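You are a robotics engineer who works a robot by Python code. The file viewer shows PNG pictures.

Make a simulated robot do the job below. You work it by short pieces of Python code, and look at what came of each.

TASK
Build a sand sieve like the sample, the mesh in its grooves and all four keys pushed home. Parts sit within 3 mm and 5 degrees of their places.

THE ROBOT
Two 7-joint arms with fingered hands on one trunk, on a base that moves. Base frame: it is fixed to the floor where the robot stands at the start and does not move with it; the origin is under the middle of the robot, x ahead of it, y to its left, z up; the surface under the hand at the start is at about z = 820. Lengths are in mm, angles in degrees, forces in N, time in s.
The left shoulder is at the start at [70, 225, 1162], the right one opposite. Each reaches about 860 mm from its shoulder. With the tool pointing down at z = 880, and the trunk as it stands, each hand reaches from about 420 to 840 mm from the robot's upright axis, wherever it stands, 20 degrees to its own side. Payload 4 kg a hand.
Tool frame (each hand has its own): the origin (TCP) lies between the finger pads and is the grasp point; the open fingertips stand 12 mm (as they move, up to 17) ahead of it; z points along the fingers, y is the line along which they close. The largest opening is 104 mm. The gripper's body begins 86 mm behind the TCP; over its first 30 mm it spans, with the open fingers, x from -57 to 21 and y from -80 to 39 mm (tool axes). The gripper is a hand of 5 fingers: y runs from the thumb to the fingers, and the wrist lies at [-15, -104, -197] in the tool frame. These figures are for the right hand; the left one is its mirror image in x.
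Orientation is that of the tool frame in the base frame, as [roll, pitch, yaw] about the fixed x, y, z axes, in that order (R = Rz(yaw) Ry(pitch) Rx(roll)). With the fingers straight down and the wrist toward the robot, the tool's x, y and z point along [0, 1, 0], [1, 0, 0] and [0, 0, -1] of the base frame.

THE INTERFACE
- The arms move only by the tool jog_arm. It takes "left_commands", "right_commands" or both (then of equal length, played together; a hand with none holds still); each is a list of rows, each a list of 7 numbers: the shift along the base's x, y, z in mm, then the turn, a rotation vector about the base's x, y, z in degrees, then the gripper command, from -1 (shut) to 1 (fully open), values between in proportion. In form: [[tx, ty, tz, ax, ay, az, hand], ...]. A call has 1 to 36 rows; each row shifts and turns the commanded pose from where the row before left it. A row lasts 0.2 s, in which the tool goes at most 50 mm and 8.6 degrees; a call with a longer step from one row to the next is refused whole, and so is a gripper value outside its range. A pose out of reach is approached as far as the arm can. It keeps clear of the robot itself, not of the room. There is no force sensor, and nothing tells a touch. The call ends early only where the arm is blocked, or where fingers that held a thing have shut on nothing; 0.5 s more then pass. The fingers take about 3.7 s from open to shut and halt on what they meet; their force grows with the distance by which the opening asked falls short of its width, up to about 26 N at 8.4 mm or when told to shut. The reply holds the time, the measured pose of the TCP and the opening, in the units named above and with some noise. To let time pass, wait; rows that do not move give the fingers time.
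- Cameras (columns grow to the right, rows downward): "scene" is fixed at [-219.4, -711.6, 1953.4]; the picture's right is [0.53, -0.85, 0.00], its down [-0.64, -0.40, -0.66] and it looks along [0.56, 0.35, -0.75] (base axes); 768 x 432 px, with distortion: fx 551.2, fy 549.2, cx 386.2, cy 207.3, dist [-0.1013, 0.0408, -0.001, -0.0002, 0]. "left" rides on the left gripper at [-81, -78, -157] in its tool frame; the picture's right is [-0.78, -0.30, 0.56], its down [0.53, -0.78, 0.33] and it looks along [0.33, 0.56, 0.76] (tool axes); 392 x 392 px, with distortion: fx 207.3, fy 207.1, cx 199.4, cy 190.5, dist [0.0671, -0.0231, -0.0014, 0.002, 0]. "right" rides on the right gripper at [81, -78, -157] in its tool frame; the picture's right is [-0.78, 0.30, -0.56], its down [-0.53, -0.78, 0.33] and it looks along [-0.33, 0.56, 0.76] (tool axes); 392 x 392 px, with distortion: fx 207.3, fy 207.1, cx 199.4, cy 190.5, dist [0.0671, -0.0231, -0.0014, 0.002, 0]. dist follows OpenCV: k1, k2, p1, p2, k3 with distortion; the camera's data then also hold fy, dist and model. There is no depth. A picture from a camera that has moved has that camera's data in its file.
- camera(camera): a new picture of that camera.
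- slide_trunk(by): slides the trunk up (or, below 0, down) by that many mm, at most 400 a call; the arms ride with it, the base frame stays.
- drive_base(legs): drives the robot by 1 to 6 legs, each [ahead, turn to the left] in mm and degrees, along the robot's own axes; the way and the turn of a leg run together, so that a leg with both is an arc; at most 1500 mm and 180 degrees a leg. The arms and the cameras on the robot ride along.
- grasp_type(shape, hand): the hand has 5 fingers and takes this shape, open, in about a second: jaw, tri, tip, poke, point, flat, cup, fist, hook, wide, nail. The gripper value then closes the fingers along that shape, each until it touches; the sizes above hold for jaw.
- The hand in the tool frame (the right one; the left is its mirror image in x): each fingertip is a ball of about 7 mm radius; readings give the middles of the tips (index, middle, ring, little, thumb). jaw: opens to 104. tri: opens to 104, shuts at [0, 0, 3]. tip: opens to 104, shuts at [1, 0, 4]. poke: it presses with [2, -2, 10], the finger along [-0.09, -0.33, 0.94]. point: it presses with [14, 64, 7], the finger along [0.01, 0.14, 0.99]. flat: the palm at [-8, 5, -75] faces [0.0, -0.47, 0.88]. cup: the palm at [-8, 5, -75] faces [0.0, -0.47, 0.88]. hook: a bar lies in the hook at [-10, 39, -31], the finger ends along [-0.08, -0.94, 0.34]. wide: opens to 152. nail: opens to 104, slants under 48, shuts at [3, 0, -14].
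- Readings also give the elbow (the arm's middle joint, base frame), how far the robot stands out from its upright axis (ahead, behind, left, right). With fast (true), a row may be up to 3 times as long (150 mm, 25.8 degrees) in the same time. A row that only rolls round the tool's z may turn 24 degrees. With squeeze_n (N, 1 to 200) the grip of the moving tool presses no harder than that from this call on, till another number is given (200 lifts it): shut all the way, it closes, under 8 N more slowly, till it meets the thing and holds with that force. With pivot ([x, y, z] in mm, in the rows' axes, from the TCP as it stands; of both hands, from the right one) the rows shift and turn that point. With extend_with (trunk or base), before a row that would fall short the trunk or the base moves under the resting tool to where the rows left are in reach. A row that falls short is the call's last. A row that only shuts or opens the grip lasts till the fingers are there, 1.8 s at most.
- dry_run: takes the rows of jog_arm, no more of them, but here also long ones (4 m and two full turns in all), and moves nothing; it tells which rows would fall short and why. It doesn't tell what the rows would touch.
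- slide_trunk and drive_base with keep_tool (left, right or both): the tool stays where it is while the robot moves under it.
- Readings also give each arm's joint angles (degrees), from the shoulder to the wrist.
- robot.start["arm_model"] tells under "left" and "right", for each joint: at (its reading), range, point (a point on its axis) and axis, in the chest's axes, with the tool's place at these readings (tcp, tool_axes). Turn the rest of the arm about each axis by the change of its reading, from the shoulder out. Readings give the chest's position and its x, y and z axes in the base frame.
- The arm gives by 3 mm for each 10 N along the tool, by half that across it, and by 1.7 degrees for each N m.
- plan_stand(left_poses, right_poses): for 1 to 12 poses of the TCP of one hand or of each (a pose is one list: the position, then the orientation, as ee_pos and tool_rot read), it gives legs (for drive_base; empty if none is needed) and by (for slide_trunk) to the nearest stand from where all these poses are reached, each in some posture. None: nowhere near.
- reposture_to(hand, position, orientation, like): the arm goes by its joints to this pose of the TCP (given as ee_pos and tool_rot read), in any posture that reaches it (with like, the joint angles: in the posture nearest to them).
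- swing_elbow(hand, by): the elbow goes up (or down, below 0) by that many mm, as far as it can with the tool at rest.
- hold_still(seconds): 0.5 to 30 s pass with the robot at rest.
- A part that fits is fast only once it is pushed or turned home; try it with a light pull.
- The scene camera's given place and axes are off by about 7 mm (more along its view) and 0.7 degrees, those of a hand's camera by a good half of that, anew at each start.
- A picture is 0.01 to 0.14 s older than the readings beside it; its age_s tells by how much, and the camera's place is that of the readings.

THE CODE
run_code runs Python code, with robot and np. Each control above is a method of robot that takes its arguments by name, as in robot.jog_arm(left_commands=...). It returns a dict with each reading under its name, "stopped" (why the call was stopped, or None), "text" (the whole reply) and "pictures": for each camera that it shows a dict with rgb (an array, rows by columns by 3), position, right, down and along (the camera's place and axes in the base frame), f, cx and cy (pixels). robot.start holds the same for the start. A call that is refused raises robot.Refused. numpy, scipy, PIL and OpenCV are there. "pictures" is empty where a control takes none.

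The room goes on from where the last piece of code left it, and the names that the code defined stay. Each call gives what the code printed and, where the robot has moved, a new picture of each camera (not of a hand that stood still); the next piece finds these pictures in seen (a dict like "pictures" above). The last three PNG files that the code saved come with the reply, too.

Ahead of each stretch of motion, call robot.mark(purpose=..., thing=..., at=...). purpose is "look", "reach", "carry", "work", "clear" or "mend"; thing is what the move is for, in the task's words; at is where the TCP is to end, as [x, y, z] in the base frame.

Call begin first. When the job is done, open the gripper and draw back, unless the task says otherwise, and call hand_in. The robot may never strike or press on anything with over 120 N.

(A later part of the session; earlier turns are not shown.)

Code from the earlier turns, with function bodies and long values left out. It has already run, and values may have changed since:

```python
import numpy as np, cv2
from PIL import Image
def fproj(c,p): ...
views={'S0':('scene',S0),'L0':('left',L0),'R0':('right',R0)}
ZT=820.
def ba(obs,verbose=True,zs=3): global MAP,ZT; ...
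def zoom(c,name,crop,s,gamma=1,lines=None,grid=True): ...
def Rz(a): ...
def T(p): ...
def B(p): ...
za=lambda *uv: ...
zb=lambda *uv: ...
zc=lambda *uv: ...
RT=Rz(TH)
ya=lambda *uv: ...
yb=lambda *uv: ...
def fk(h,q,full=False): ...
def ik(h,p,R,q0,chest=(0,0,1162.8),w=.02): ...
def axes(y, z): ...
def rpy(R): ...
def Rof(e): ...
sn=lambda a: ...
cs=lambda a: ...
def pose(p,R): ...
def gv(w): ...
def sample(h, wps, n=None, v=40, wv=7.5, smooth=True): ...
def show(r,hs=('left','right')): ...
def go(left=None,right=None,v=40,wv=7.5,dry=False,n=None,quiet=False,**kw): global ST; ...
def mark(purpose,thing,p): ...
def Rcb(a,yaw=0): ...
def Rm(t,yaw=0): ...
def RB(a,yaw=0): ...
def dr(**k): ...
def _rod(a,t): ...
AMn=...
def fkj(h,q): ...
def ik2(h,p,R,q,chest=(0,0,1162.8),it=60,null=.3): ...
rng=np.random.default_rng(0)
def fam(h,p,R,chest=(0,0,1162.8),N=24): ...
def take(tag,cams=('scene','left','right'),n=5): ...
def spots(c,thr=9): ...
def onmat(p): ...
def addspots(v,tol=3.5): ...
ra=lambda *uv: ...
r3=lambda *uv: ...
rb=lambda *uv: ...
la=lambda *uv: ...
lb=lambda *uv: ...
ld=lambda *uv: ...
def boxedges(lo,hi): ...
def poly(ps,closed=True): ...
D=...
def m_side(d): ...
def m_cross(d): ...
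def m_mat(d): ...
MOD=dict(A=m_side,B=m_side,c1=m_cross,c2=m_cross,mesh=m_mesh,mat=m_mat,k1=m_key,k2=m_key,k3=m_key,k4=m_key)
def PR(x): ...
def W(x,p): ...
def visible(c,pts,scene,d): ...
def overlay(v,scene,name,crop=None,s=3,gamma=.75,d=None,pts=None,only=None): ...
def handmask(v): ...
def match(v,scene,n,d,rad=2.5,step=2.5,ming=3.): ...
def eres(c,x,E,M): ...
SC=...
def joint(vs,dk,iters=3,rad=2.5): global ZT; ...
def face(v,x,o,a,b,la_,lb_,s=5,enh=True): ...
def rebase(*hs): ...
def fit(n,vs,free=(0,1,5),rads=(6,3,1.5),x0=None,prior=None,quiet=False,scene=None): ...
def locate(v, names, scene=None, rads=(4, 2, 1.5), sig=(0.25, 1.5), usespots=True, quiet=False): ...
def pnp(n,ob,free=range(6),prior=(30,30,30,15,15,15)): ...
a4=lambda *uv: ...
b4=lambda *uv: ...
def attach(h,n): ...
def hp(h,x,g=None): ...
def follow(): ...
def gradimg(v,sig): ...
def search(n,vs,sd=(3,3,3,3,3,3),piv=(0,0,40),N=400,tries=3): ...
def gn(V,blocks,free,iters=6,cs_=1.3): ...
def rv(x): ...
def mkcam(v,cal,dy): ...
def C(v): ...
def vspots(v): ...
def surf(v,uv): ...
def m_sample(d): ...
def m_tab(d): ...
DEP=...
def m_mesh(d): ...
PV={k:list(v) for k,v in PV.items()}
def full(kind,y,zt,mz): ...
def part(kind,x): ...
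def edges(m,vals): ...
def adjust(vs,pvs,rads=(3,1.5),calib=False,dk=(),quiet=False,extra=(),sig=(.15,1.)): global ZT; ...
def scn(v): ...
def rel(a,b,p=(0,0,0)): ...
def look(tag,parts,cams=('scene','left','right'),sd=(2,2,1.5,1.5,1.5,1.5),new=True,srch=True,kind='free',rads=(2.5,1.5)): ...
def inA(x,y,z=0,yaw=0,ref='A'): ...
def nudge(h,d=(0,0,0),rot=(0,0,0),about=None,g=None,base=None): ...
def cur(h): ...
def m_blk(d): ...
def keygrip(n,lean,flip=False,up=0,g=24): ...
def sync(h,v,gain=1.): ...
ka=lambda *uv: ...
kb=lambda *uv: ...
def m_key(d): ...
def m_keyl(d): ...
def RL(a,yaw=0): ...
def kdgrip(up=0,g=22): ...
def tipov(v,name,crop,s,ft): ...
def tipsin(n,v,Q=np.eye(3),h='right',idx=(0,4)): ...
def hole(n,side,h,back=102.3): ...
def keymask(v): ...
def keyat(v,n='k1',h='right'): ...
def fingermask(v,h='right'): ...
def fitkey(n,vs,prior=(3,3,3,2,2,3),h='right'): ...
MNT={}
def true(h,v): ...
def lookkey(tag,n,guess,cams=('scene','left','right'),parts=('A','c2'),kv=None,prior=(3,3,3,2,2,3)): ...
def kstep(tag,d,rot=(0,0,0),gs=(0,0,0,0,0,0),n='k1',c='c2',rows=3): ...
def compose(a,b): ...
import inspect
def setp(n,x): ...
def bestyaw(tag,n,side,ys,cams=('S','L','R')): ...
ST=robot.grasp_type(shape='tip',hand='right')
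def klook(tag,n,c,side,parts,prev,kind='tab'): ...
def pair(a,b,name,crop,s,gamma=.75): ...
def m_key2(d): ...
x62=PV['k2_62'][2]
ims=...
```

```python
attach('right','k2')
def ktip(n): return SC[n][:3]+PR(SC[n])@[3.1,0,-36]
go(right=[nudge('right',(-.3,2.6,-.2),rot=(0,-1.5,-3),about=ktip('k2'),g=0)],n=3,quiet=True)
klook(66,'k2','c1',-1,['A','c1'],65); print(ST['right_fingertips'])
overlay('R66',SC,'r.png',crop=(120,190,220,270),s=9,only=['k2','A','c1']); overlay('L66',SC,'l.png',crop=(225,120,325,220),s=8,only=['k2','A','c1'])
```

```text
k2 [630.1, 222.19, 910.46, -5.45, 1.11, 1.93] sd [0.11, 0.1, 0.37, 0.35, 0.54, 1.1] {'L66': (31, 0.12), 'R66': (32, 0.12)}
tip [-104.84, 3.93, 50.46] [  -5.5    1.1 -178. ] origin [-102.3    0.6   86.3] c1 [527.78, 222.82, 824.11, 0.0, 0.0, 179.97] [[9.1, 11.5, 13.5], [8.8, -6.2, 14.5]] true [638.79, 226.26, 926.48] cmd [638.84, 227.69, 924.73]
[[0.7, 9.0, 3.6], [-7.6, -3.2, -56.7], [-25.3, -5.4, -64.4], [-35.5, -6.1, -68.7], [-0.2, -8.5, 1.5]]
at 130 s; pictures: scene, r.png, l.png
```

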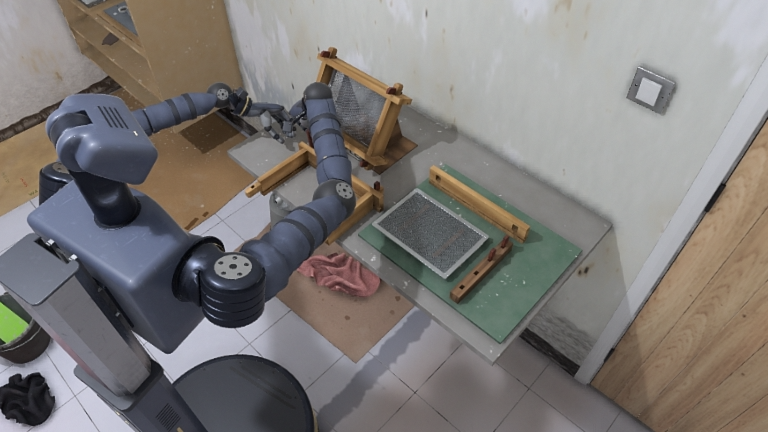

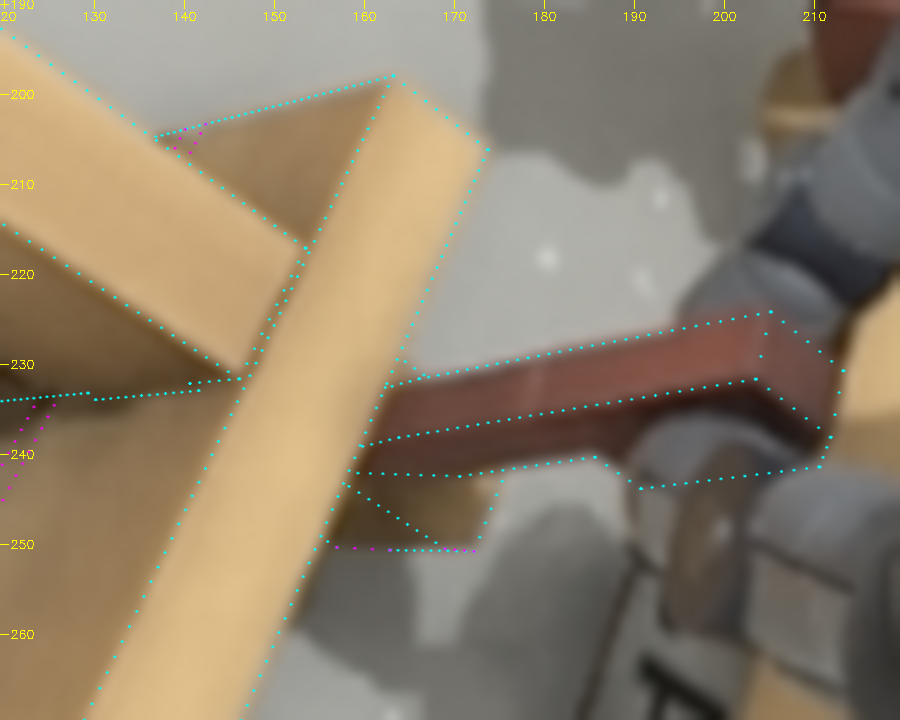

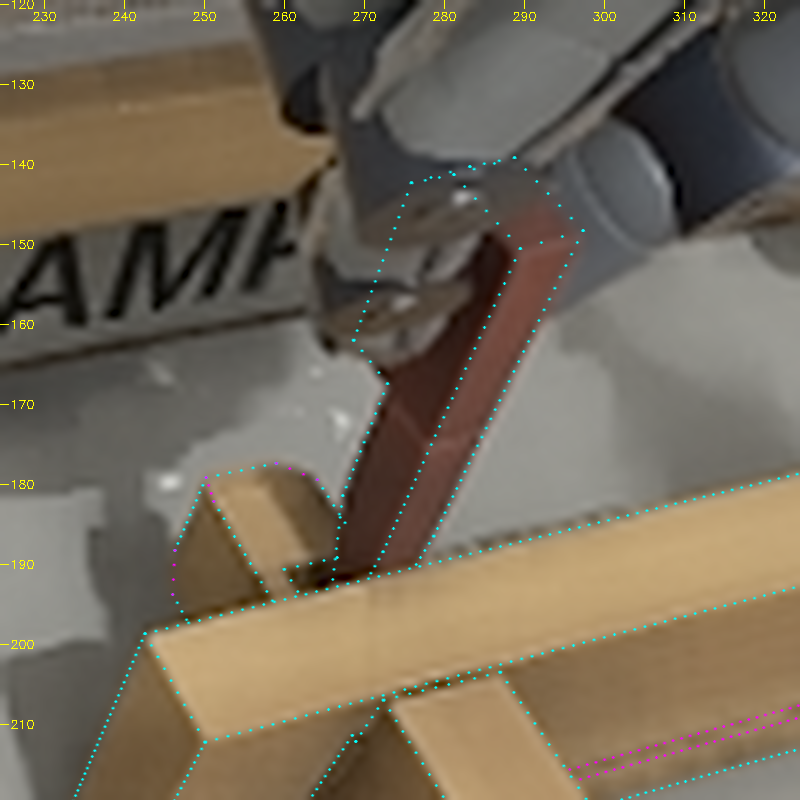

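```python
go(right=[nudge('right',(.3,.3,1.1),rot=(2,0,0),g=0)],n=3,quiet=True)
klook(67,'k2','c1',-1,['A','c1'],66); print(ST['right_fingertips'])
overlay('R67',SC,'r.png',crop=(120,190,220,270),s=9,only=['k2','A','c1']); overlay('L67',SC,'l.png',crop=(225,120,325,220),s=8,only=['k2','A','c1'])
```

```text
k2 [630.18, 225.69, 910.33, -1.01, 0.34, -4.11] sd [0.1, 0.09, 0.34, 0.34, 0.47, 1.1] {'L67': (34, 0.11), 'R67': (34, 0.09)}
tip [-105.08, -2.09, 50.21] [ -1.    0.3 175.9] origin [-102.2   -2.9   86.2] c1 [527.93, 222.83, 824.11, 0.0, 0.0, 179.96] [[8.7, 11.2, 14.2], [9.3, -7.7, 14.5]] true [639.55, 227.45, 927.77] cmd [639.14, 227.99, 925.83]
[[0.7, 9.0, 3.6], [-7.6, -3.2, -56.7], [-25.3, -5.4, -64.4], [-35.5, -6.1, -68.7], [1.2, -9.9, 2.5]]
at 131 s; pictures: scene, r.png, l.png
```

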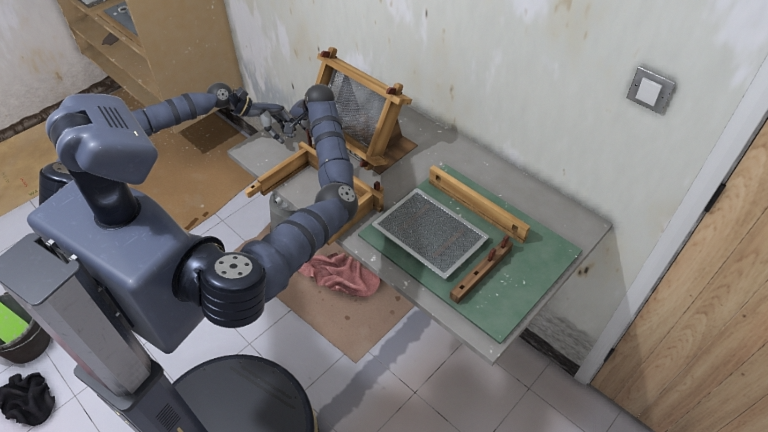

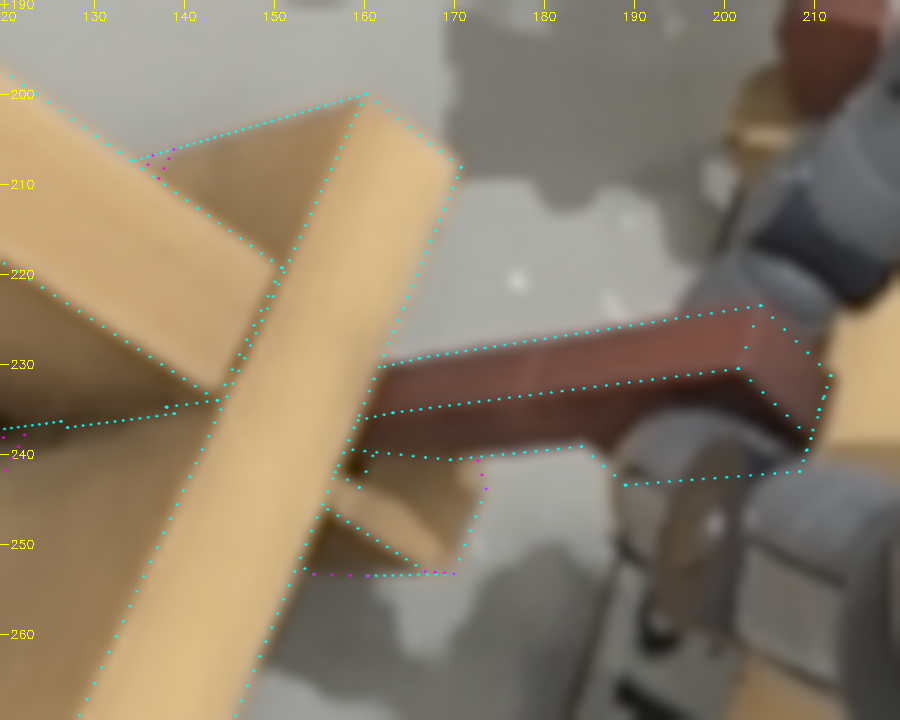

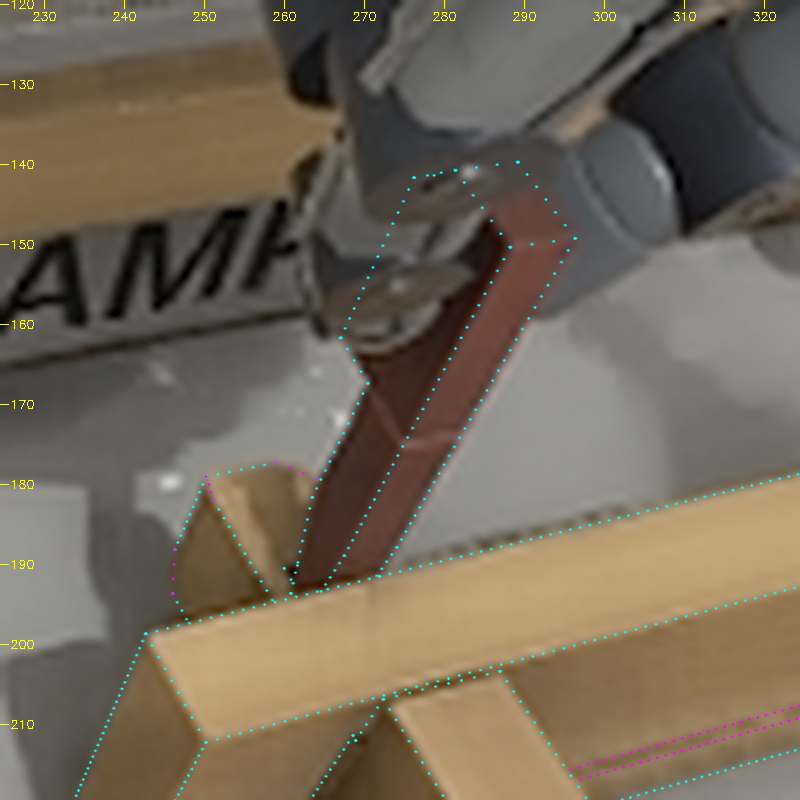

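```python
print(ST['text'])
r=robot.camera(camera='right'); print({k:v for k,v in r.items() if k.startswith('right') or k=='time_s'})
for t in range(59,68): s=views['R%d'%t][1]['st']; print(t,s['time_s'],s['right_width'],s['right_fingertips'][0],s['right_fingertips'][4])
pair('R66','R67','r.png',(150,205,230,265),9)
```

```text
time_s: 130.9
left_ee_pos: [664.8, 174.6, 874.9]
left_tool_rot: [-179.8, 40.3, 78.0]
left_width: 25.1
left_shape: jaw
left_fingertips: [[-5.8, 19.2, 3.4], [10.4, 18.5, 3.6], [28.0, 20.0, 0.4], [43.0, 21.6, -12.0], [0.4, -20.4, 3.4]]
left_joint angles: [60.3, 41.7, -64.1, 68.4, -76.9, 44.0, -171.9]
left_elbow: [298.1, 430.9, 1042.5]
right_ee_pos: [672.6, 87.1, 927.4]
right_tool_rot: [179.3, 14.4, 167.5]
right_width: 5.5
right_shape: tip
right_fingertips: [[0.7, 9.0, 3.6], [-7.6, -3.2, -56.7], [-25.3, -5.4, -64.4], [-35.5, -6.1, -68.7], [1.2, -9.9, 2.5]]
right_joint angles: [71.9, 0.9, -59.8, 53.9, 68.0, -62.9, -39.4]
right_elbow: [385.2, -214.8, 1068.5]
right joints allow a turn about the tool's z of: [110.0, -30.0]
trunk travel left (down, up): [-658.0, 282.0]
robot x, y, heading: [-1.7, -1.5, -0.1]
stands out: [728.0, 270.0, 506.0, 308.0]
chest position: [-0.2, -0.2, 1162.6]
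chest axes: [[1.0, 0.0, -0.0003], [0.0, 1.0, 0.0], [0.0003, 0.0, 1.0]]
{}
59 118.2 15.3 [0.0, 10.0, 2.7] [0.9, -12.1, 2.4]
60 120.0 5.3 [0.8, 9.8, 4.0] [0.9, -8.8, 2.7]
61 121.6 5.2 [0.3, 8.6, 3.8] [0.1, -7.7, 1.7]
62 125.8 3.4 [1.4, 8.0, 4.5] [0.7, -7.6, 3.1]
63 127.0 4.1 [1.4, 8.0, 4.5] [0.5, -7.9, 2.2]
64 127.8 4.0 [1.4, 8.0, 4.5] [0.5, -7.9, 2.2]
65 128.9 5.6 [0.7, 9.0, 3.6] [-1.8, -9.0, 2.0]
66 129.9 5.4 [0.7, 9.0, 3.6] [-0.2, -8.5, 1.5]
67 130.9 5.5 [0.7, 9.0, 3.6] [1.2, -9.9, 2.5]
at 131 s; pictures: r.png
```

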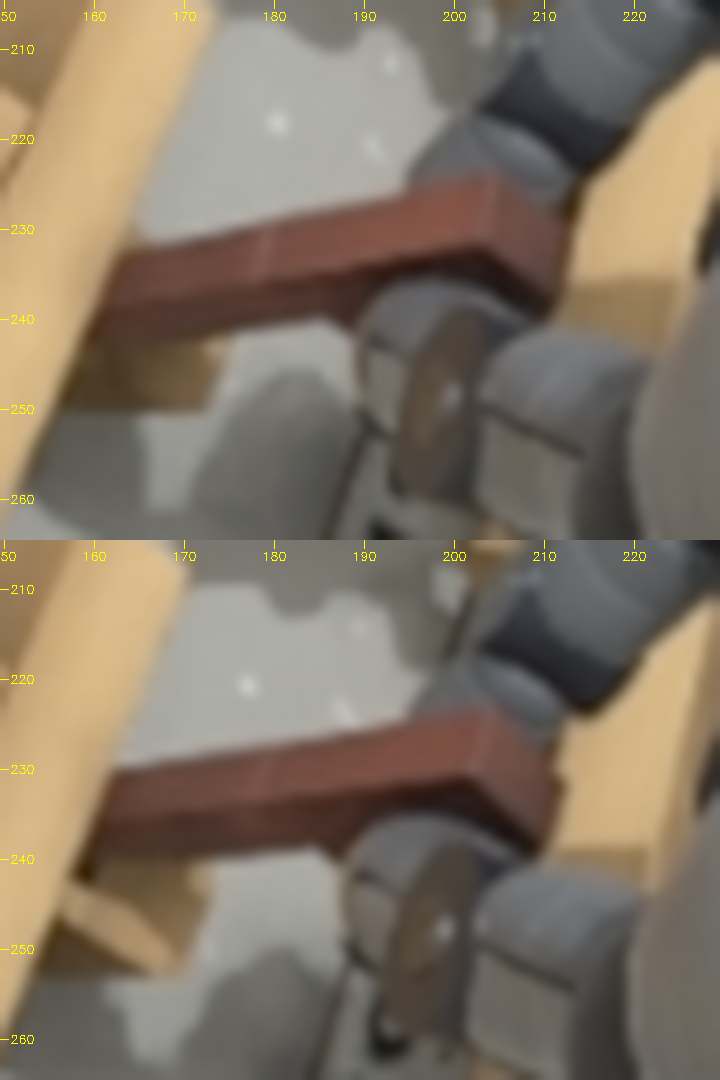

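```python
go(right=[nudge('right',(.2,-2.1,0),rot=(0,0,3),about=ktip('k2'),g=0)],n=3,quiet=True)
klook(68,'k2','c1',-1,['A','c1'],67); print(ST['right_fingertips'],ST['right_width'])
overlay('R68',SC,'r.png',crop=(120,190,220,270),s=9,only=['k2','A','c1']); overlay('L68',SC,'l.png',crop=(225,120,325,220),s=8,only=['k2','A','c1'])
```

```text
k2 [629.39, 224.1, 911.46, -0.11, -1.07, -2.38] sd [0.1, 0.09, 0.36, 0.33, 0.45, 1.08] {'L68': (32, 0.12), 'R68': (34, 0.09)}
tip [-105.5, -1.1, 51.41] [ -0.1  -1.1 177.7] origin [-101.7   -1.3   87.3] c1 [527.65, 222.86, 824.11, 0.0, 0.0, 179.96] [[8.6, 11.5, 12.9], [9.6, -7.4, 13.5]] true [638.45, 226.22, 928.03] cmd [639.17, 226.2, 925.83]
[[0.7, 9.0, 3.6], [-7.6, -3.2, -56.7], [-25.3, -5.4, -64.4], [-35.5, -6.1, -68.7], [1.2, -9.9, 2.5]] 5.5
at 132 s; pictures: scene, right, r.png, l.png
```

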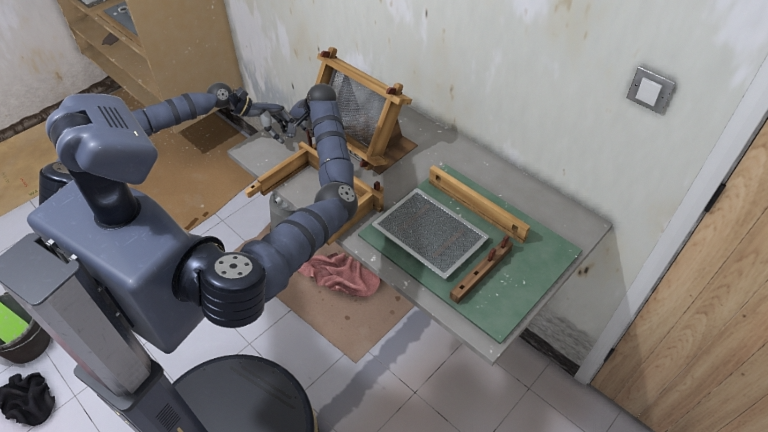

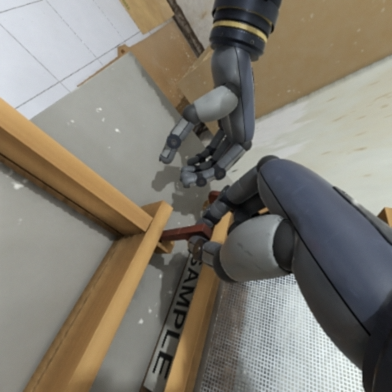

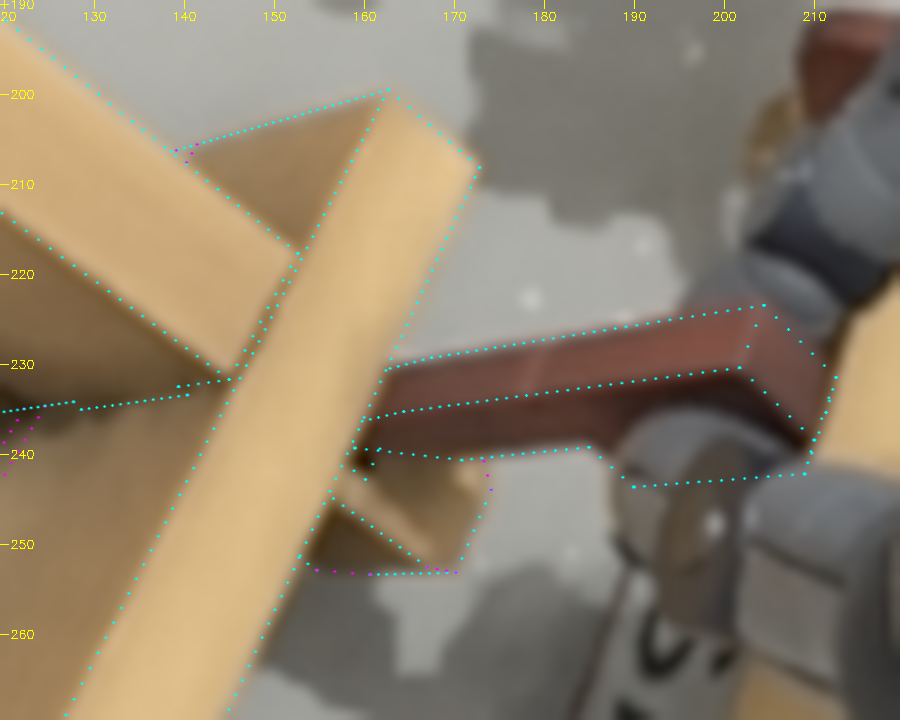

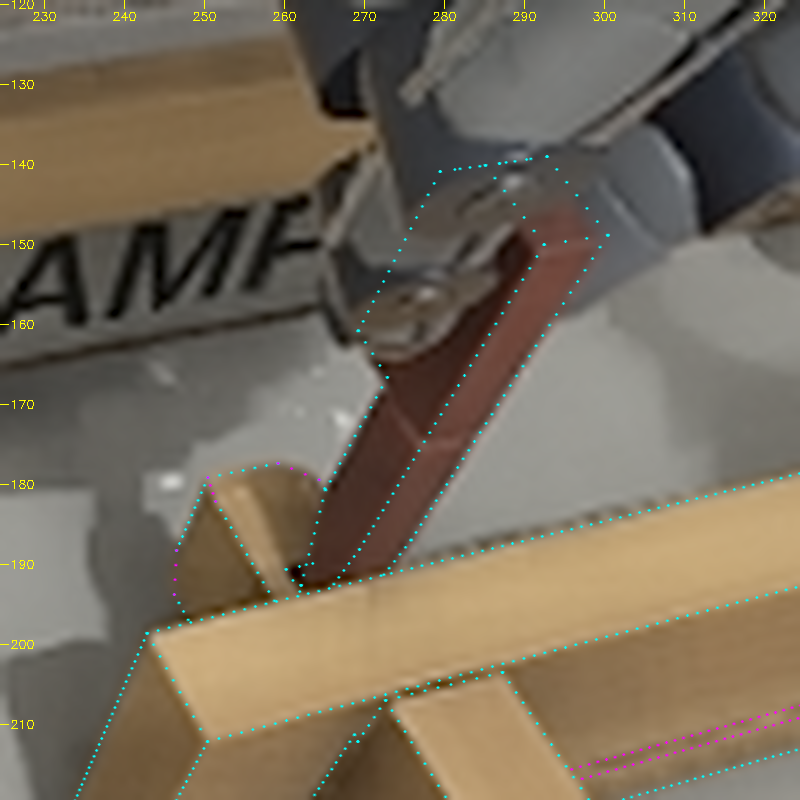

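```python
go(right=[nudge('right',(.6,-.9,-.6),g=0)],n=2,quiet=True)
klook(69,'k2','c1',-1,['A','c1'],68); print(ST['right_fingertips'],ST['right_width'])
```

```text
k2 [630.1, 222.77, 910.34, -0.39, 0.17, -2.19] sd [0.1, 0.09, 0.61, 0.46, 0.48, 1.23] {'L69': (33, 0.12), 'R69': (34, 0.08)}
tip [-105.29, 0.38, 50.23] [ -0.4   0.2 177.8] origin [-102.3    0.    86.2] c1 [527.79, 222.86, 824.11, 0.0, 0.0, 179.96] [[8.7, 11.3, 13.5], [9.8, -7.1, 13.9]] true [639.46, 224.82, 927.24] cmd [639.77, 225.3, 925.23]
[[0.7, 9.0, 3.6], [-7.6, -3.2, -56.7], [-25.3, -5.4, -64.4], [-35.5, -6.1, -68.7], [1.0, -9.5, 2.7]] 5.3
at 133 s; pictures: scene
```

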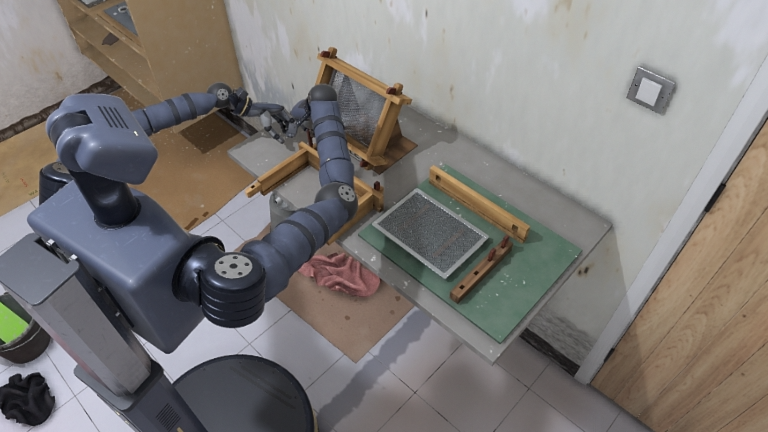

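```python
go(right=[nudge('right',(0,.7,0),g=0),nudge('right',(0,.7,-1.),g=0)],n=3,quiet=True)
klook(70,'k2','c1',-1,['A','c1'],69); print(ST['right_fingertips'],ST['right_width'])
```

```text
k2 [630.41, 223.83, 908.4, -0.71, 0.87, -1.48] sd [0.11, 0.09, 0.39, 0.35, 0.5, 1.12] {'L70': (32, 0.11), 'R70': (34, 0.11)}
tip [-104.96, -0.48, 48.25] [ -0.7   0.9 178.5] origin [-102.4   -1.    84.3] c1 [527.99, 222.85, 824.11, 0.0, 0.0, 179.99] [[8.6, 10.7, 13.5], [9.4, -7.8, 13.8]] true [639.68, 225.45, 925.14] cmd [639.77, 226.0, 924.23]
[[0.7, 9.0, 3.6], [-7.6, -3.2, -56.7], [-25.3, -5.4, -64.4], [-35.5, -6.1, -68.7], [1.0, -9.5, 2.7]] 4.4
at 134 s; pictures: scene
```

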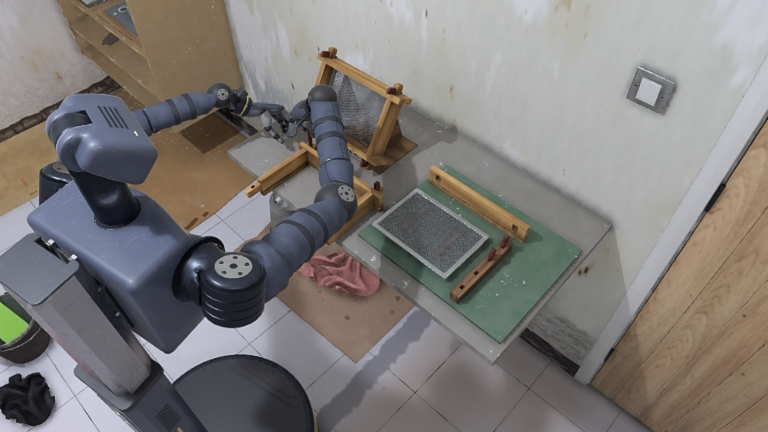

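```python
go(right=[nudge('right',(0,-.4,-10.),g=0)],n=4,quiet=True)
klook(71,'k2','c1',-1,['A','c1'],70); print(ST['right_fingertips'],ST['right_width'])
```

```text
k2 [630.51, 223.47, 899.36, -0.24, 1.08, -2.49] sd [0.11, 0.1, 0.38, 0.4, 0.6, 1.2] {'L71': (27, 0.1), 'R71': (28, 0.11)}
tip [-104.98, -0.39, 39.2] [ -0.2   1.1 177.5] origin [-102.6   -0.6   75.3] c1 [527.94, 222.81, 824.11, 0.0, 0.0, 180.01] [[8.4, 10.9, 13.0], [9.6, -7.5, 13.4]] true [639.82, 225.03, 915.65] cmd [639.77, 225.6, 914.23]
[[0.7, 9.0, 3.6], [-7.6, -3.2, -56.7], [-25.3, -5.4, -64.4], [-35.5, -6.1, -68.7], [1.0, -9.5, 2.7]] 4.4
at 135 s; pictures: scene, right
```

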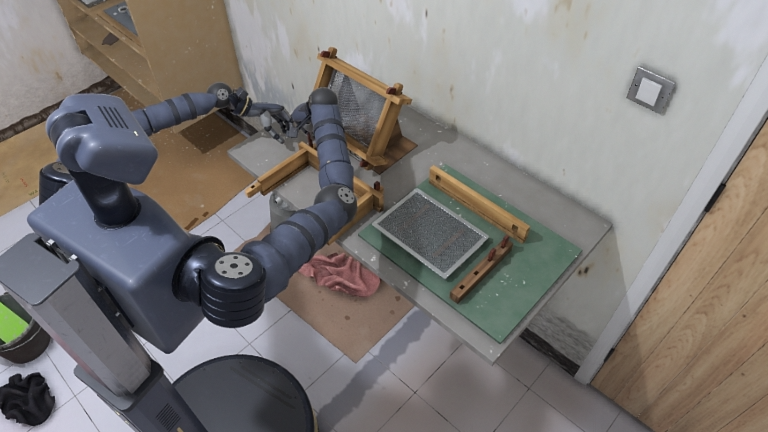

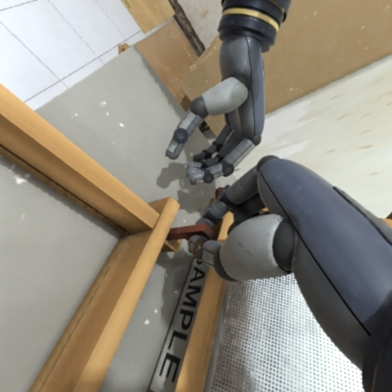

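```python
go(right=[nudge('right',(-.8,-.4,-27.5),g=0)],n=6,quiet=True)
follow(); SC['k2'][2]=ZT+50; attach('right','k2')
klook(72,'k2','c1',-1,['A','c1'],71); print(ST['right_fingertips'],ST['right_width'],rel('A','c1',(-131,0,39)))
overlay('R72',SC,'r.png',crop=(140,190,240,270),s=9,only=['k2','A','c1']); overlay('L72',SC,'l.png',crop=(225,130,325,230),s=8,only=['k2','A','c1'])
```

```text
k2 [629.7, 223.92, 875.19, -0.3, 0.67, 1.33] sd [0.48, 0.43, 0.61, 1.39, 1.84, 2.39] {'L72': (3, 0.28), 'R72': (10, 0.11)}
tip [-104.71, -0.26, 15.04] [  -0.3    0.7 -179.7] origin [-102.    -0.4   51.1] c1 [527.69, 221.65, 824.11, 0.0, 0.0, 181.03] [[8.6, 11.2, 12.0], [9.6, -6.2, 12.0]] true [638.43, 226.33, 890.54] cmd [638.97, 225.2, 886.73]
[[0.7, 9.0, 3.6], [-7.6, -3.2, -56.7], [-25.3, -5.4, -64.4], [-35.5, -6.1, -68.7], [0.1, -8.4, 3.4]] 4.3 (array([ 37.1, 128.2,  39. ]), array([  0. ,   0. , 179.8]))
at 136 s; pictures: scene, right, r.png, l.png
```

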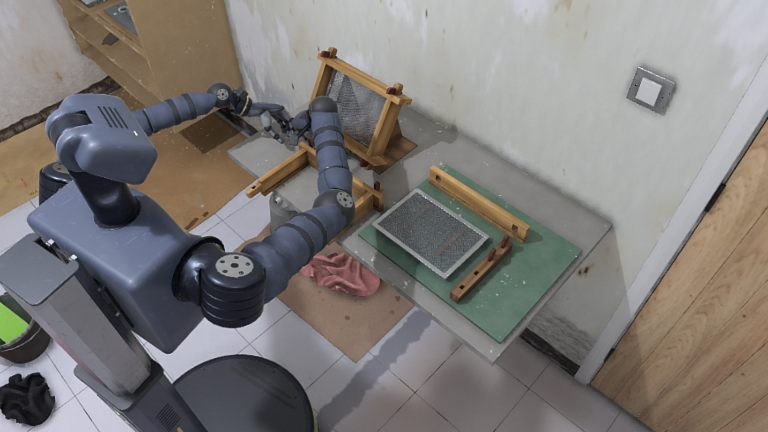

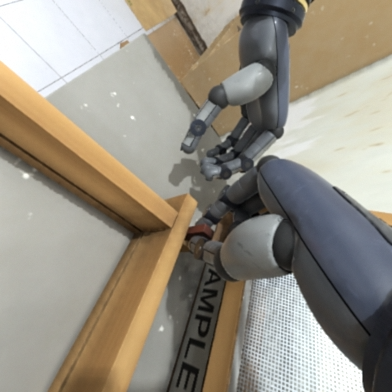

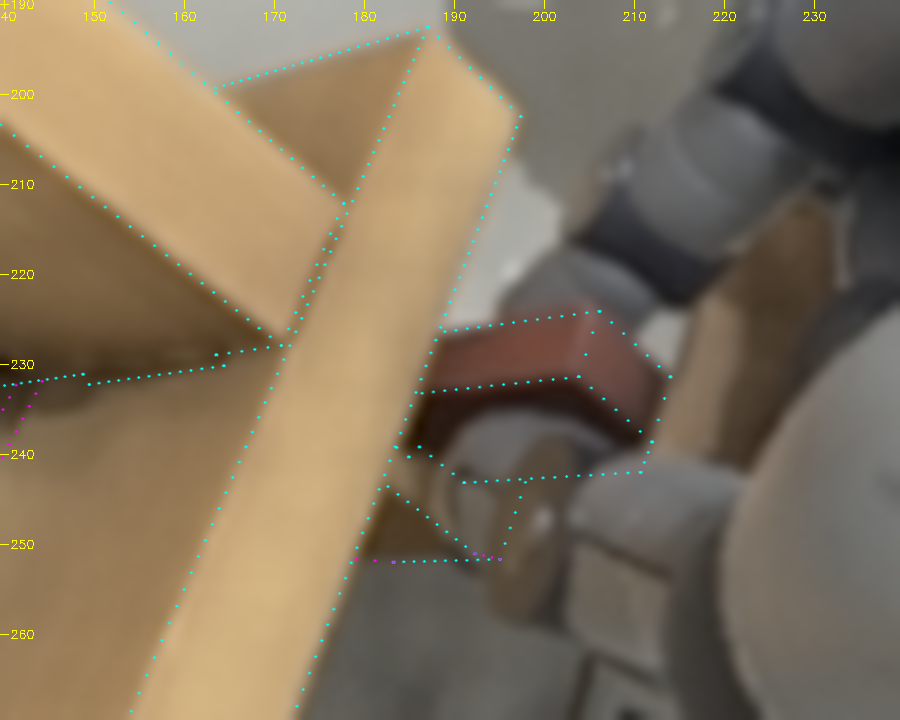

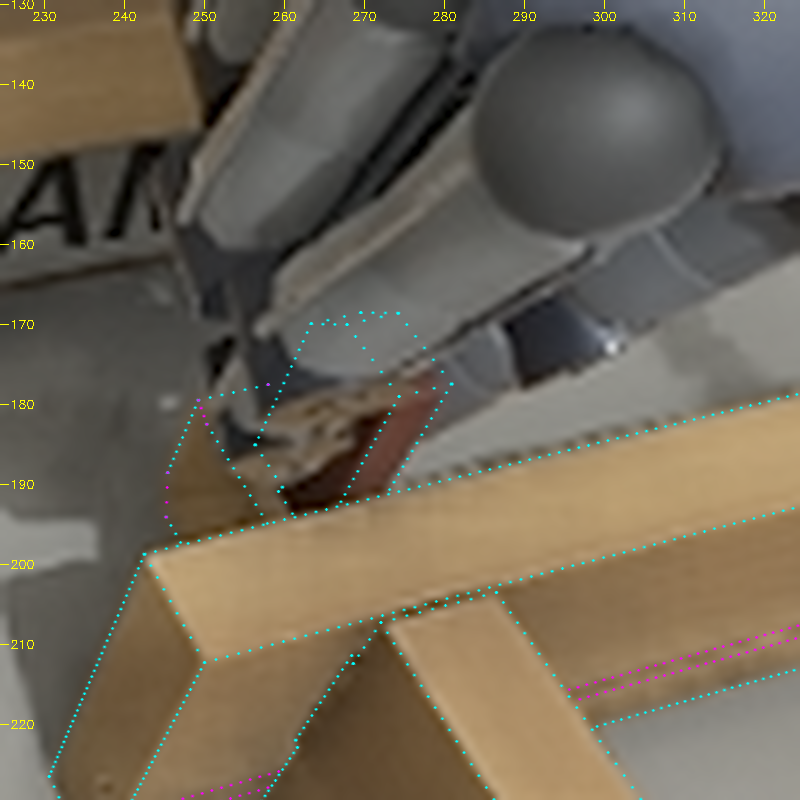

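```python
p,R=true('left','L72'); xl=np.r_[p,rpy(RT.T@R)]
im=face('R72',xl,(-8,-100,-150),(0,1,0),(0,0,1),170,170,5,False); im=((im/255.)**.7*255).astype(np.uint8).copy()
for y in range(-100,71,10): cv2.line(im,((y+100)*5,0),((y+100)*5,849 if y%50==0 else 12),(255,255,0),1); cv2.putText(im,str(y),((y+100)*5-10,25),0,.35,(255,0,0),1)
for z in range(-150,21,10): cv2.line(im,(0,(20-z)*5),(849 if z%50==0 else 12,(20-z)*5),(255,255,0),1); cv2.putText(im,str(z),(14,(20-z)*5+4),0,.35,(255,0,0),1)
Image.fromarray(im).save('h.png')
print((C('R72')['position']-B(p))@R)
zoom(C('R57'),'g.png',(110,190,200,270),10,.6)
zoom(C('R47'),'m.png',(0,240,160,392),6,.7)
```

```text
[-218.2  -90.7   -3.7]
at 136 s; pictures: h.png, g.png, m.png
```

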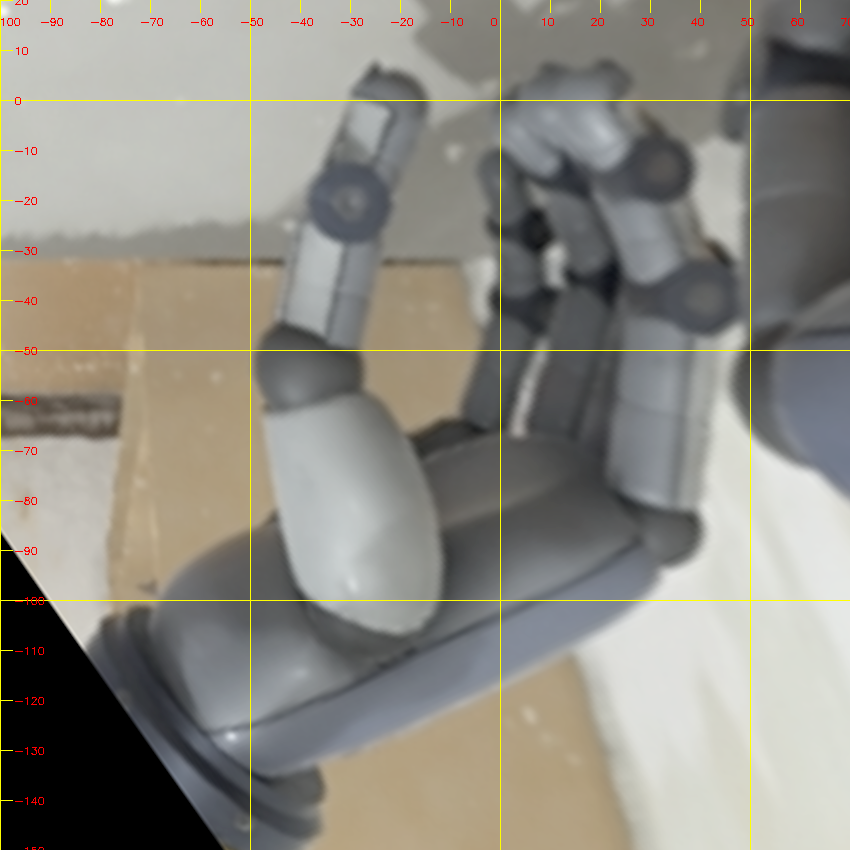

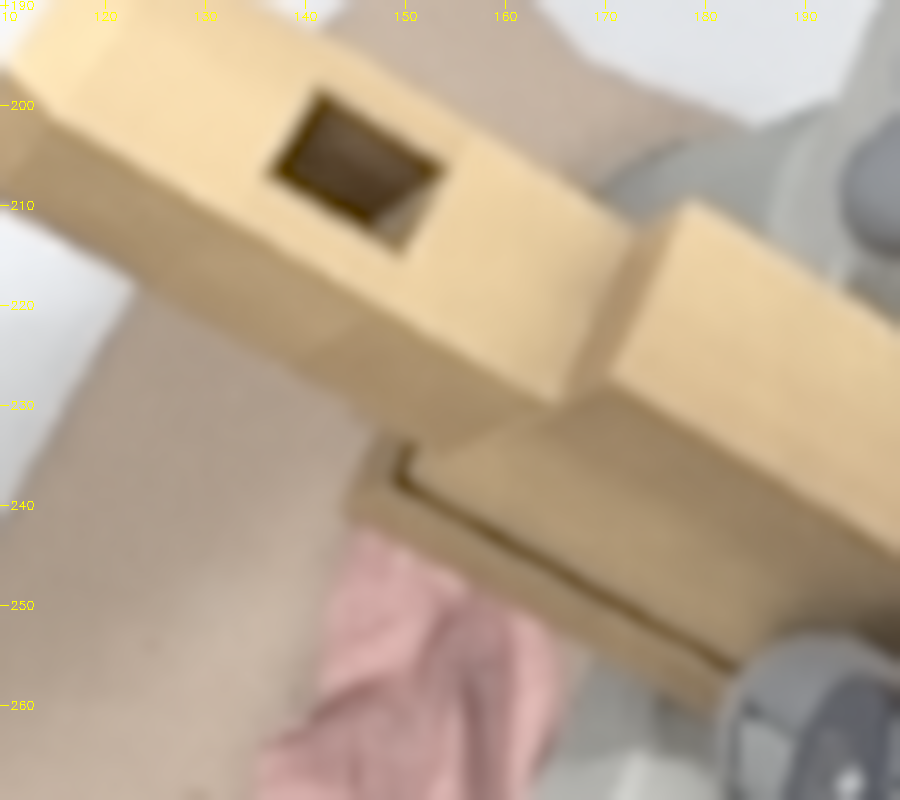

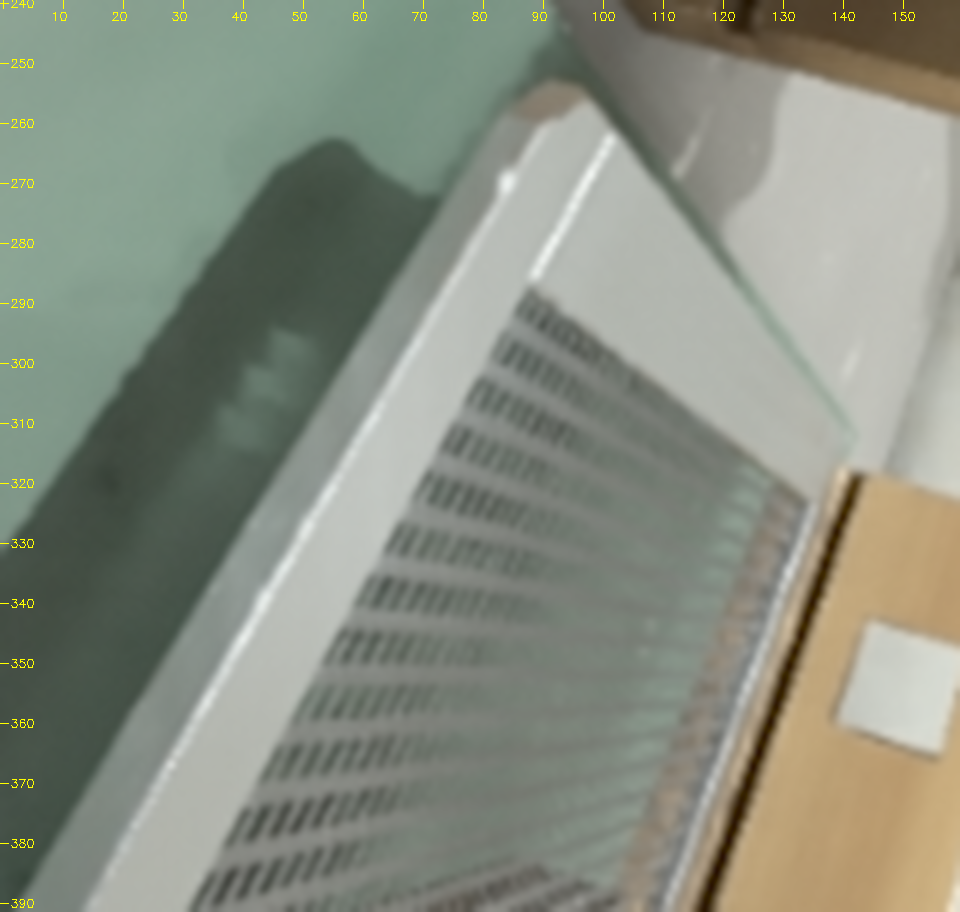

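```python
def vcam(h,p,R):
    c=dict(C(h[0].upper()+'72')); Rc=(R@MNT[h][0].T).T; c['right'],c['down'],c['along']=Rc; c['position']=B(p)+R@MNT[h][1]; return c
p,R=true('left','L72'); print(fproj(vcam('left',p,R),B([616,255,883])),fproj(C('L72'),B([616,255,883])))
GL=np.array([443,214,841.]); GR=np.array([449,-32,841.])
for ps in (0,10,20,30):
    c=vcam('right',[278,88,841],Rm(-5,ps)); print(ps,fproj(c,B(GL)).round(),fproj(c,B(GR)).round(),np.linalg.norm(c['position']-B(GL)).round(),np.linalg.norm(c['position']-B(GR)).round())
up=nudge('right',(-8,0,45))
for ps in (0,15):
  for dz in (0,100,160):
    print(ps,dz)
    w=[up,([560,-60,960],Rm(70,-45),20),([530,-218,880],Rm(30,ps),12),([575,-218,853],Rm(30,ps),12),([575,-218,872],Rm(2,ps),0),([560,-218,930],Rm(-5,ps),0),([400,-100,930-dz],Rm(-5,ps),0),([275,88,900-dz],Rm(-5,ps),0),([232,88,841-dz],Rm(-5,ps),0),([458,90,841-dz],Rm(-5,ps),0)]
    dr(right=w,n=36)
```

```text
[[251.5 210.9]] [[248.3 209.8]]
0 [[205. 273.]] [[ 64. 202.]] 394.0 343.0
10 [[186. 266.]] [[ 41. 186.]] 396.0 325.0
20 [[167. 258.]] [[ 16. 167.]] 395.0 305.0
30 [[148. 249.]] [[-12. 143.]] 391.0 282.0
0 0
    right hand would fall short: row 22, 23, 24, 25, 30, 31 (row 22: joint 4 at its end (1 is at the shoulder); short by 15.0 mm and 0.0 degrees; another posture of the arm reaches the last pose; with extend_with the robot looks for a place from which the rows are in reach)
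0 100
    every row is in reach
0 160
    every row is in reach
15 0
    right hand would fall short: row 23, 24, 25, 26, 27, 28, 29, 30, 31, 32, 33 (row 23: joint 4 at its end (1 is at the shoulder); short by 38.0 mm and 0.0 degrees; another posture of the arm reaches the last pose; with extend_with the robot looks for a place from which the rows are in reach)
15 100
    every row is in reach
15 160
    every row is in reach
at 136 s; pictures: scene
```

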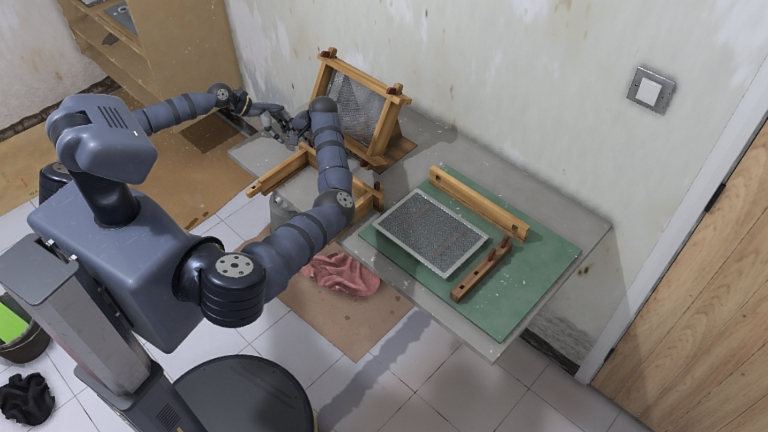

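```python
HM=np.zeros((392,392),np.uint8); cv2.fillPoly(HM,[np.array([(0,210),(125,140),(180,160),(210,205),(222,250),(185,292),(110,275),(45,392),(0,392)])],1)
HP=np.array([(-6,19,3,7),(11,19,3,7),(28,20,0,7),(43,21,-12,7),(-8,33,-39,9),(45,30,-45,9),(-10,28,-86,11),(45,25,-88,11),(0,-20,3,7),(-5,-36,-53,11),(-10,-30,-90,15),(15,-55,-115,35),(15,-104,-197,42),(-81,-78,-157,22)],float)
def seeok(c,p,m=HM):
    uv=fproj(c,B(p))[0]
    return (B(p)-c['position'])@c['along']>30 and 15<uv.min() and uv.max()<377 and not m[int(uv[1]),int(uv[0])] and visible(c,B(p)[None],{k:SC[k] for k in('c1','c2','A')},D)[0]
q0=np.array(ST['left_joint angles']); res=[]
for i in range(30000):
    a,pt,yw=rng.uniform(-20,70),rng.uniform(0,85),rng.uniform(-70,40)
    R=Rz(yw)@RT@rv([0,-pt,0])@RT.T@RB(a); p=np.array([rng.uniform(380,560),rng.uniform(255,340),rng.uniform(790,920)])
    c=vcam('left',p,R); cp=T(c['position']); d=np.linalg.norm(cp-GL); el=np.degrees(np.arcsin((cp[2]-841)/d))
    if d>230 or not 3<el<28: continue
    Hh=p+T(HP[:,:3]@R.T); r=HP[:,3]
    if ((Hh[:,0]+r>470)&(Hh[:,2]-r<834)).any() or (Hh[:,1]-r<242).any(): continue
    if not(seeok(c,GL+[-1,2,0]) and seeok(c,GR+[-1,0,0])): continue
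    q,e,ps=ik2('left',B(p),R,q0,(0,0,1263))
    mg=np.minimum(q-AMn['left']['rg'][:,0],AMn['left']['rg'][:,1]-q).min()
    if e<1: res.append((d,el,mg,a,pt,yw,p,q,cp))
print(len(res))
for d,el,mg,a,pt,yw,p,q,cp in sorted(res,key=lambda r:r[0]-3*min(r[2],15))[:25]: print(round(d),round(el),round(mg),np.round([a,pt,yw]).tolist(),p.round().tolist(),q.round().astype(int).tolist(),cp.round().tolist())
```

```text
0
at 136 s; pictures: none, as the robot has not moved
```

```python
from collections import Counter
res=[];why=Counter()
GL=T(W(SC['c1'],[85,8,16.7]))[0] if W(SC['c1'],[85,8,16.7]).ndim>1 else T(W(SC['c1'],[85,8,16.7])); GR=np.ravel(T(W(SC['c2'],[-85,8,16.7]))); print(GL,GR)
for i in range(60000):
    a,pt,yw=rng.uniform(-70,80),rng.uniform(-85,85),rng.uniform(-70,200)
    R=Rz(yw)@RT@rv([0,-pt,0])@RT.T@RB(a); p=np.array([rng.uniform(340,560),rng.uniform(255,360),rng.uniform(760,920)])
    cp=p+T(R@MNT['left'][1]); d=np.linalg.norm(cp-GL); el=np.degrees(np.arcsin((cp[2]-841)/d))
    if d>240 or not 3<el<32 or cp[0]>400: why['d']+=1; continue
    Hh=p+T(HP[:,:3]@R.T); r=HP[:,3]; c=vcam('left',p,R)
    if ((Hh[:,0]+r>470)&(Hh[:,2]-r<834)).any() or (Hh[:,1]-r<240).any(): why['col']+=1; continue
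    if not seeok(c,GL+[-1,2,0]): why['L']+=1; continue
    sr=seeok(c,GR+[-1,0,0])
    q,e,ps=ik2('left',B(p),R,q0+[0,0,0,0,0,0,max(0,yw)],(0,0,1263))
    mg=np.minimum(q-AMn['left']['rg'][:,0],AMn['left']['rg'][:,1]-q).min()
    if e<1: res.append((d,el,mg,a,pt,yw,p,q,cp,sr))
    else: why['ik']+=1
print(len(res),why)
for d,el,mg,a,pt,yw,p,q,cp,sr in sorted(res,key=lambda r:r[0]-3*min(r[2],15)+.3*r[5]-30*r[9])[:30]: print(round(d),round(el),round(mg),np.round([a,pt,yw]).tolist(),p.round().tolist(),q.round().astype(int).tolist(),cp.round().tolist(),sr)
```

```text
[442.9 212.1 840.8] [449.4 -30.3 840.8]
177 Counter({'d': 55529, 'col': 3730, 'L': 345, 'ik': 219})
125 17 19 [75.0, 58.0, 46.0] [532.0, 283.0, 880.0] [21, 33, -60, 65, -128, -59, -153] [339.0, 270.0, 878.0] False
114 5 3 [20.0, 79.0, -3.0] [530.0, 277.0, 894.0] [18, 33, -52, 67, -146, -58, -169] [342.0, 265.0, 852.0] False
151 16 14 [40.0, 60.0, 13.0] [517.0, 299.0, 863.0] [19, 41, -57, 73, -137, -46, -158] [325.0, 296.0, 882.0] False
131 5 3 [14.0, 83.0, -12.0] [515.0, 281.0, 909.0] [19, 36, -54, 68, -146, -63, -169] [330.0, 277.0, 853.0] False
192 29 25 [71.0, -33.0, 21.0] [432.0, 256.0, 785.0] [4, 36, -25, 82, -86, 38, -147] [393.0, 372.0, 935.0] True
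156 10 5 [15.0, 73.0, -9.0] [503.0, 300.0, 894.0] [12, 40, -47, 76, -147, -50, -167] [311.0, 290.0, 869.0] False
179 22 33 [51.0, 9.0, 30.0] [436.0, 304.0, 761.0] [-4, 39, -32, 87, -131, -1, -138] [312.0, 313.0, 909.0] False
181 22 23 [64.0, 55.0, 30.0] [508.0, 313.0, 888.0] [24, 45, -66, 74, -126, -53, -149] [315.0, 321.0, 908.0] False
166 17 2 [-22.0, 43.0, -46.0] [522.0, 323.0, 859.0] [25, 51, -57, 85, -156, -19, -170] [331.0, 324.0, 890.0] False
184 8 15 [71.0, 77.0, 31.0] [472.0, 276.0, 915.0] [27, 43, -74, 68, -136, -74, -157] [287.0, 308.0, 867.0] False
163 13 10 [75.0, 68.0, 54.0] [483.0, 309.0, 905.0] [4, 34, -38, 76, -141, -57, -162] [295.0, 271.0, 877.0] False
223 27 37 [75.0, -57.0, 8.0] [358.0, 269.0, 812.0] [13, 52, -43, 85, -70, 53, -135] [399.0, 405.0, 943.0] True
175 16 4 [-8.0, 66.0, -38.0] [483.0, 264.0, 900.0] [15, 47, -53, 86, -151, -41, -168] [291.0, 286.0, 888.0] False
188 22 7 [-12.0, 41.0, -36.0] [503.0, 335.0, 859.0] [24, 55, -58, 89, -152, -16, -165] [316.0, 332.0, 911.0] False
190 18 36 [66.0, 9.0, 34.0] [433.0, 271.0, 776.0] [5, 44, -53, 84, -116, -24, -136] [289.0, 305.0, 900.0] False
190 18 11 [22.0, 68.0, -10.0] [481.0, 288.0, 906.0] [17, 49, -56, 83, -143, -48, -161] [288.0, 305.0, 899.0] False
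187 14 27 [68.0, 23.0, 46.0] [441.0, 285.0, 792.0] [-7, 31, -33, 83, -128, -30, -145] [273.0, 275.0, 887.0] False
225 19 42 [71.0, -58.0, 22.0] [369.0, 279.0, 780.0] [10, 51, -44, 84, -71, 42, -130] [385.0, 417.0, 914.0] True
170 6 1 [-14.0, 79.0, -37.0] [477.0, 292.0, 909.0] [8, 40, -43, 78, -152, -56, -171] [290.0, 286.0, 858.0] False
182 16 10 [37.0, 58.0, 20.0] [475.0, 330.0, 866.0] [-3, 38, -29, 86, -145, -33, -162] [287.0, 292.0, 893.0] False
192 7 10 [35.0, 77.0, 3.0] [472.0, 302.0, 900.0] [18, 45, -60, 73, -141, -64, -162] [282.0, 313.0, 865.0] False
209 10 12 [4.0, 25.0, -28.0] [407.0, 285.0, 763.0] [18, 55, -64, 94, -150, -5, -160] [251.0, 287.0, 877.0] False
226 21 53 [72.0, -64.0, 44.0] [427.0, 273.0, 797.0] [25, 56, -68, 91, -77, 15, -94] [397.0, 417.0, 922.0] True
195 12 13 [39.0, 40.0, 25.0] [430.0, 306.0, 800.0] [-13, 32, -22, 90, -146, -19, -159] [260.0, 266.0, 882.0] False
193 15 22 [64.0, 17.0, 58.0] [414.0, 305.0, 775.0] [-20, 13, -9, 89, -137, -16, -150] [263.0, 264.0, 889.0] False
205 21 36 [65.0, -52.0, 20.0] [368.0, 273.0, 766.0] [11, 49, -44, 83, -76, 43, -136] [390.0, 395.0, 914.0] False
177 5 0 [-10.0, 73.0, -32.0] [473.0, 294.0, 890.0] [6, 41, -42, 80, -153, -50, -172] [283.0, 287.0, 856.0] False
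199 12 19 [80.0, 71.0, 43.0] [469.0, 302.0, 919.0] [23, 45, -68, 71, -133, -72, -153] [280.0, 319.0, 881.0] False
201 13 25 [59.0, 19.0, 41.0] [407.0, 276.0, 768.0] [-16, 28, -24, 89, -134, -17, -147] [255.0, 265.0, 886.0] False
235 20 49 [74.0, -60.0, 27.0] [379.0, 281.0, 791.0] [10, 54, -46, 87, -69, 35, -123] [381.0, 425.0, 920.0] True
at 136 s; pictures: none, as the robot has not moved
```

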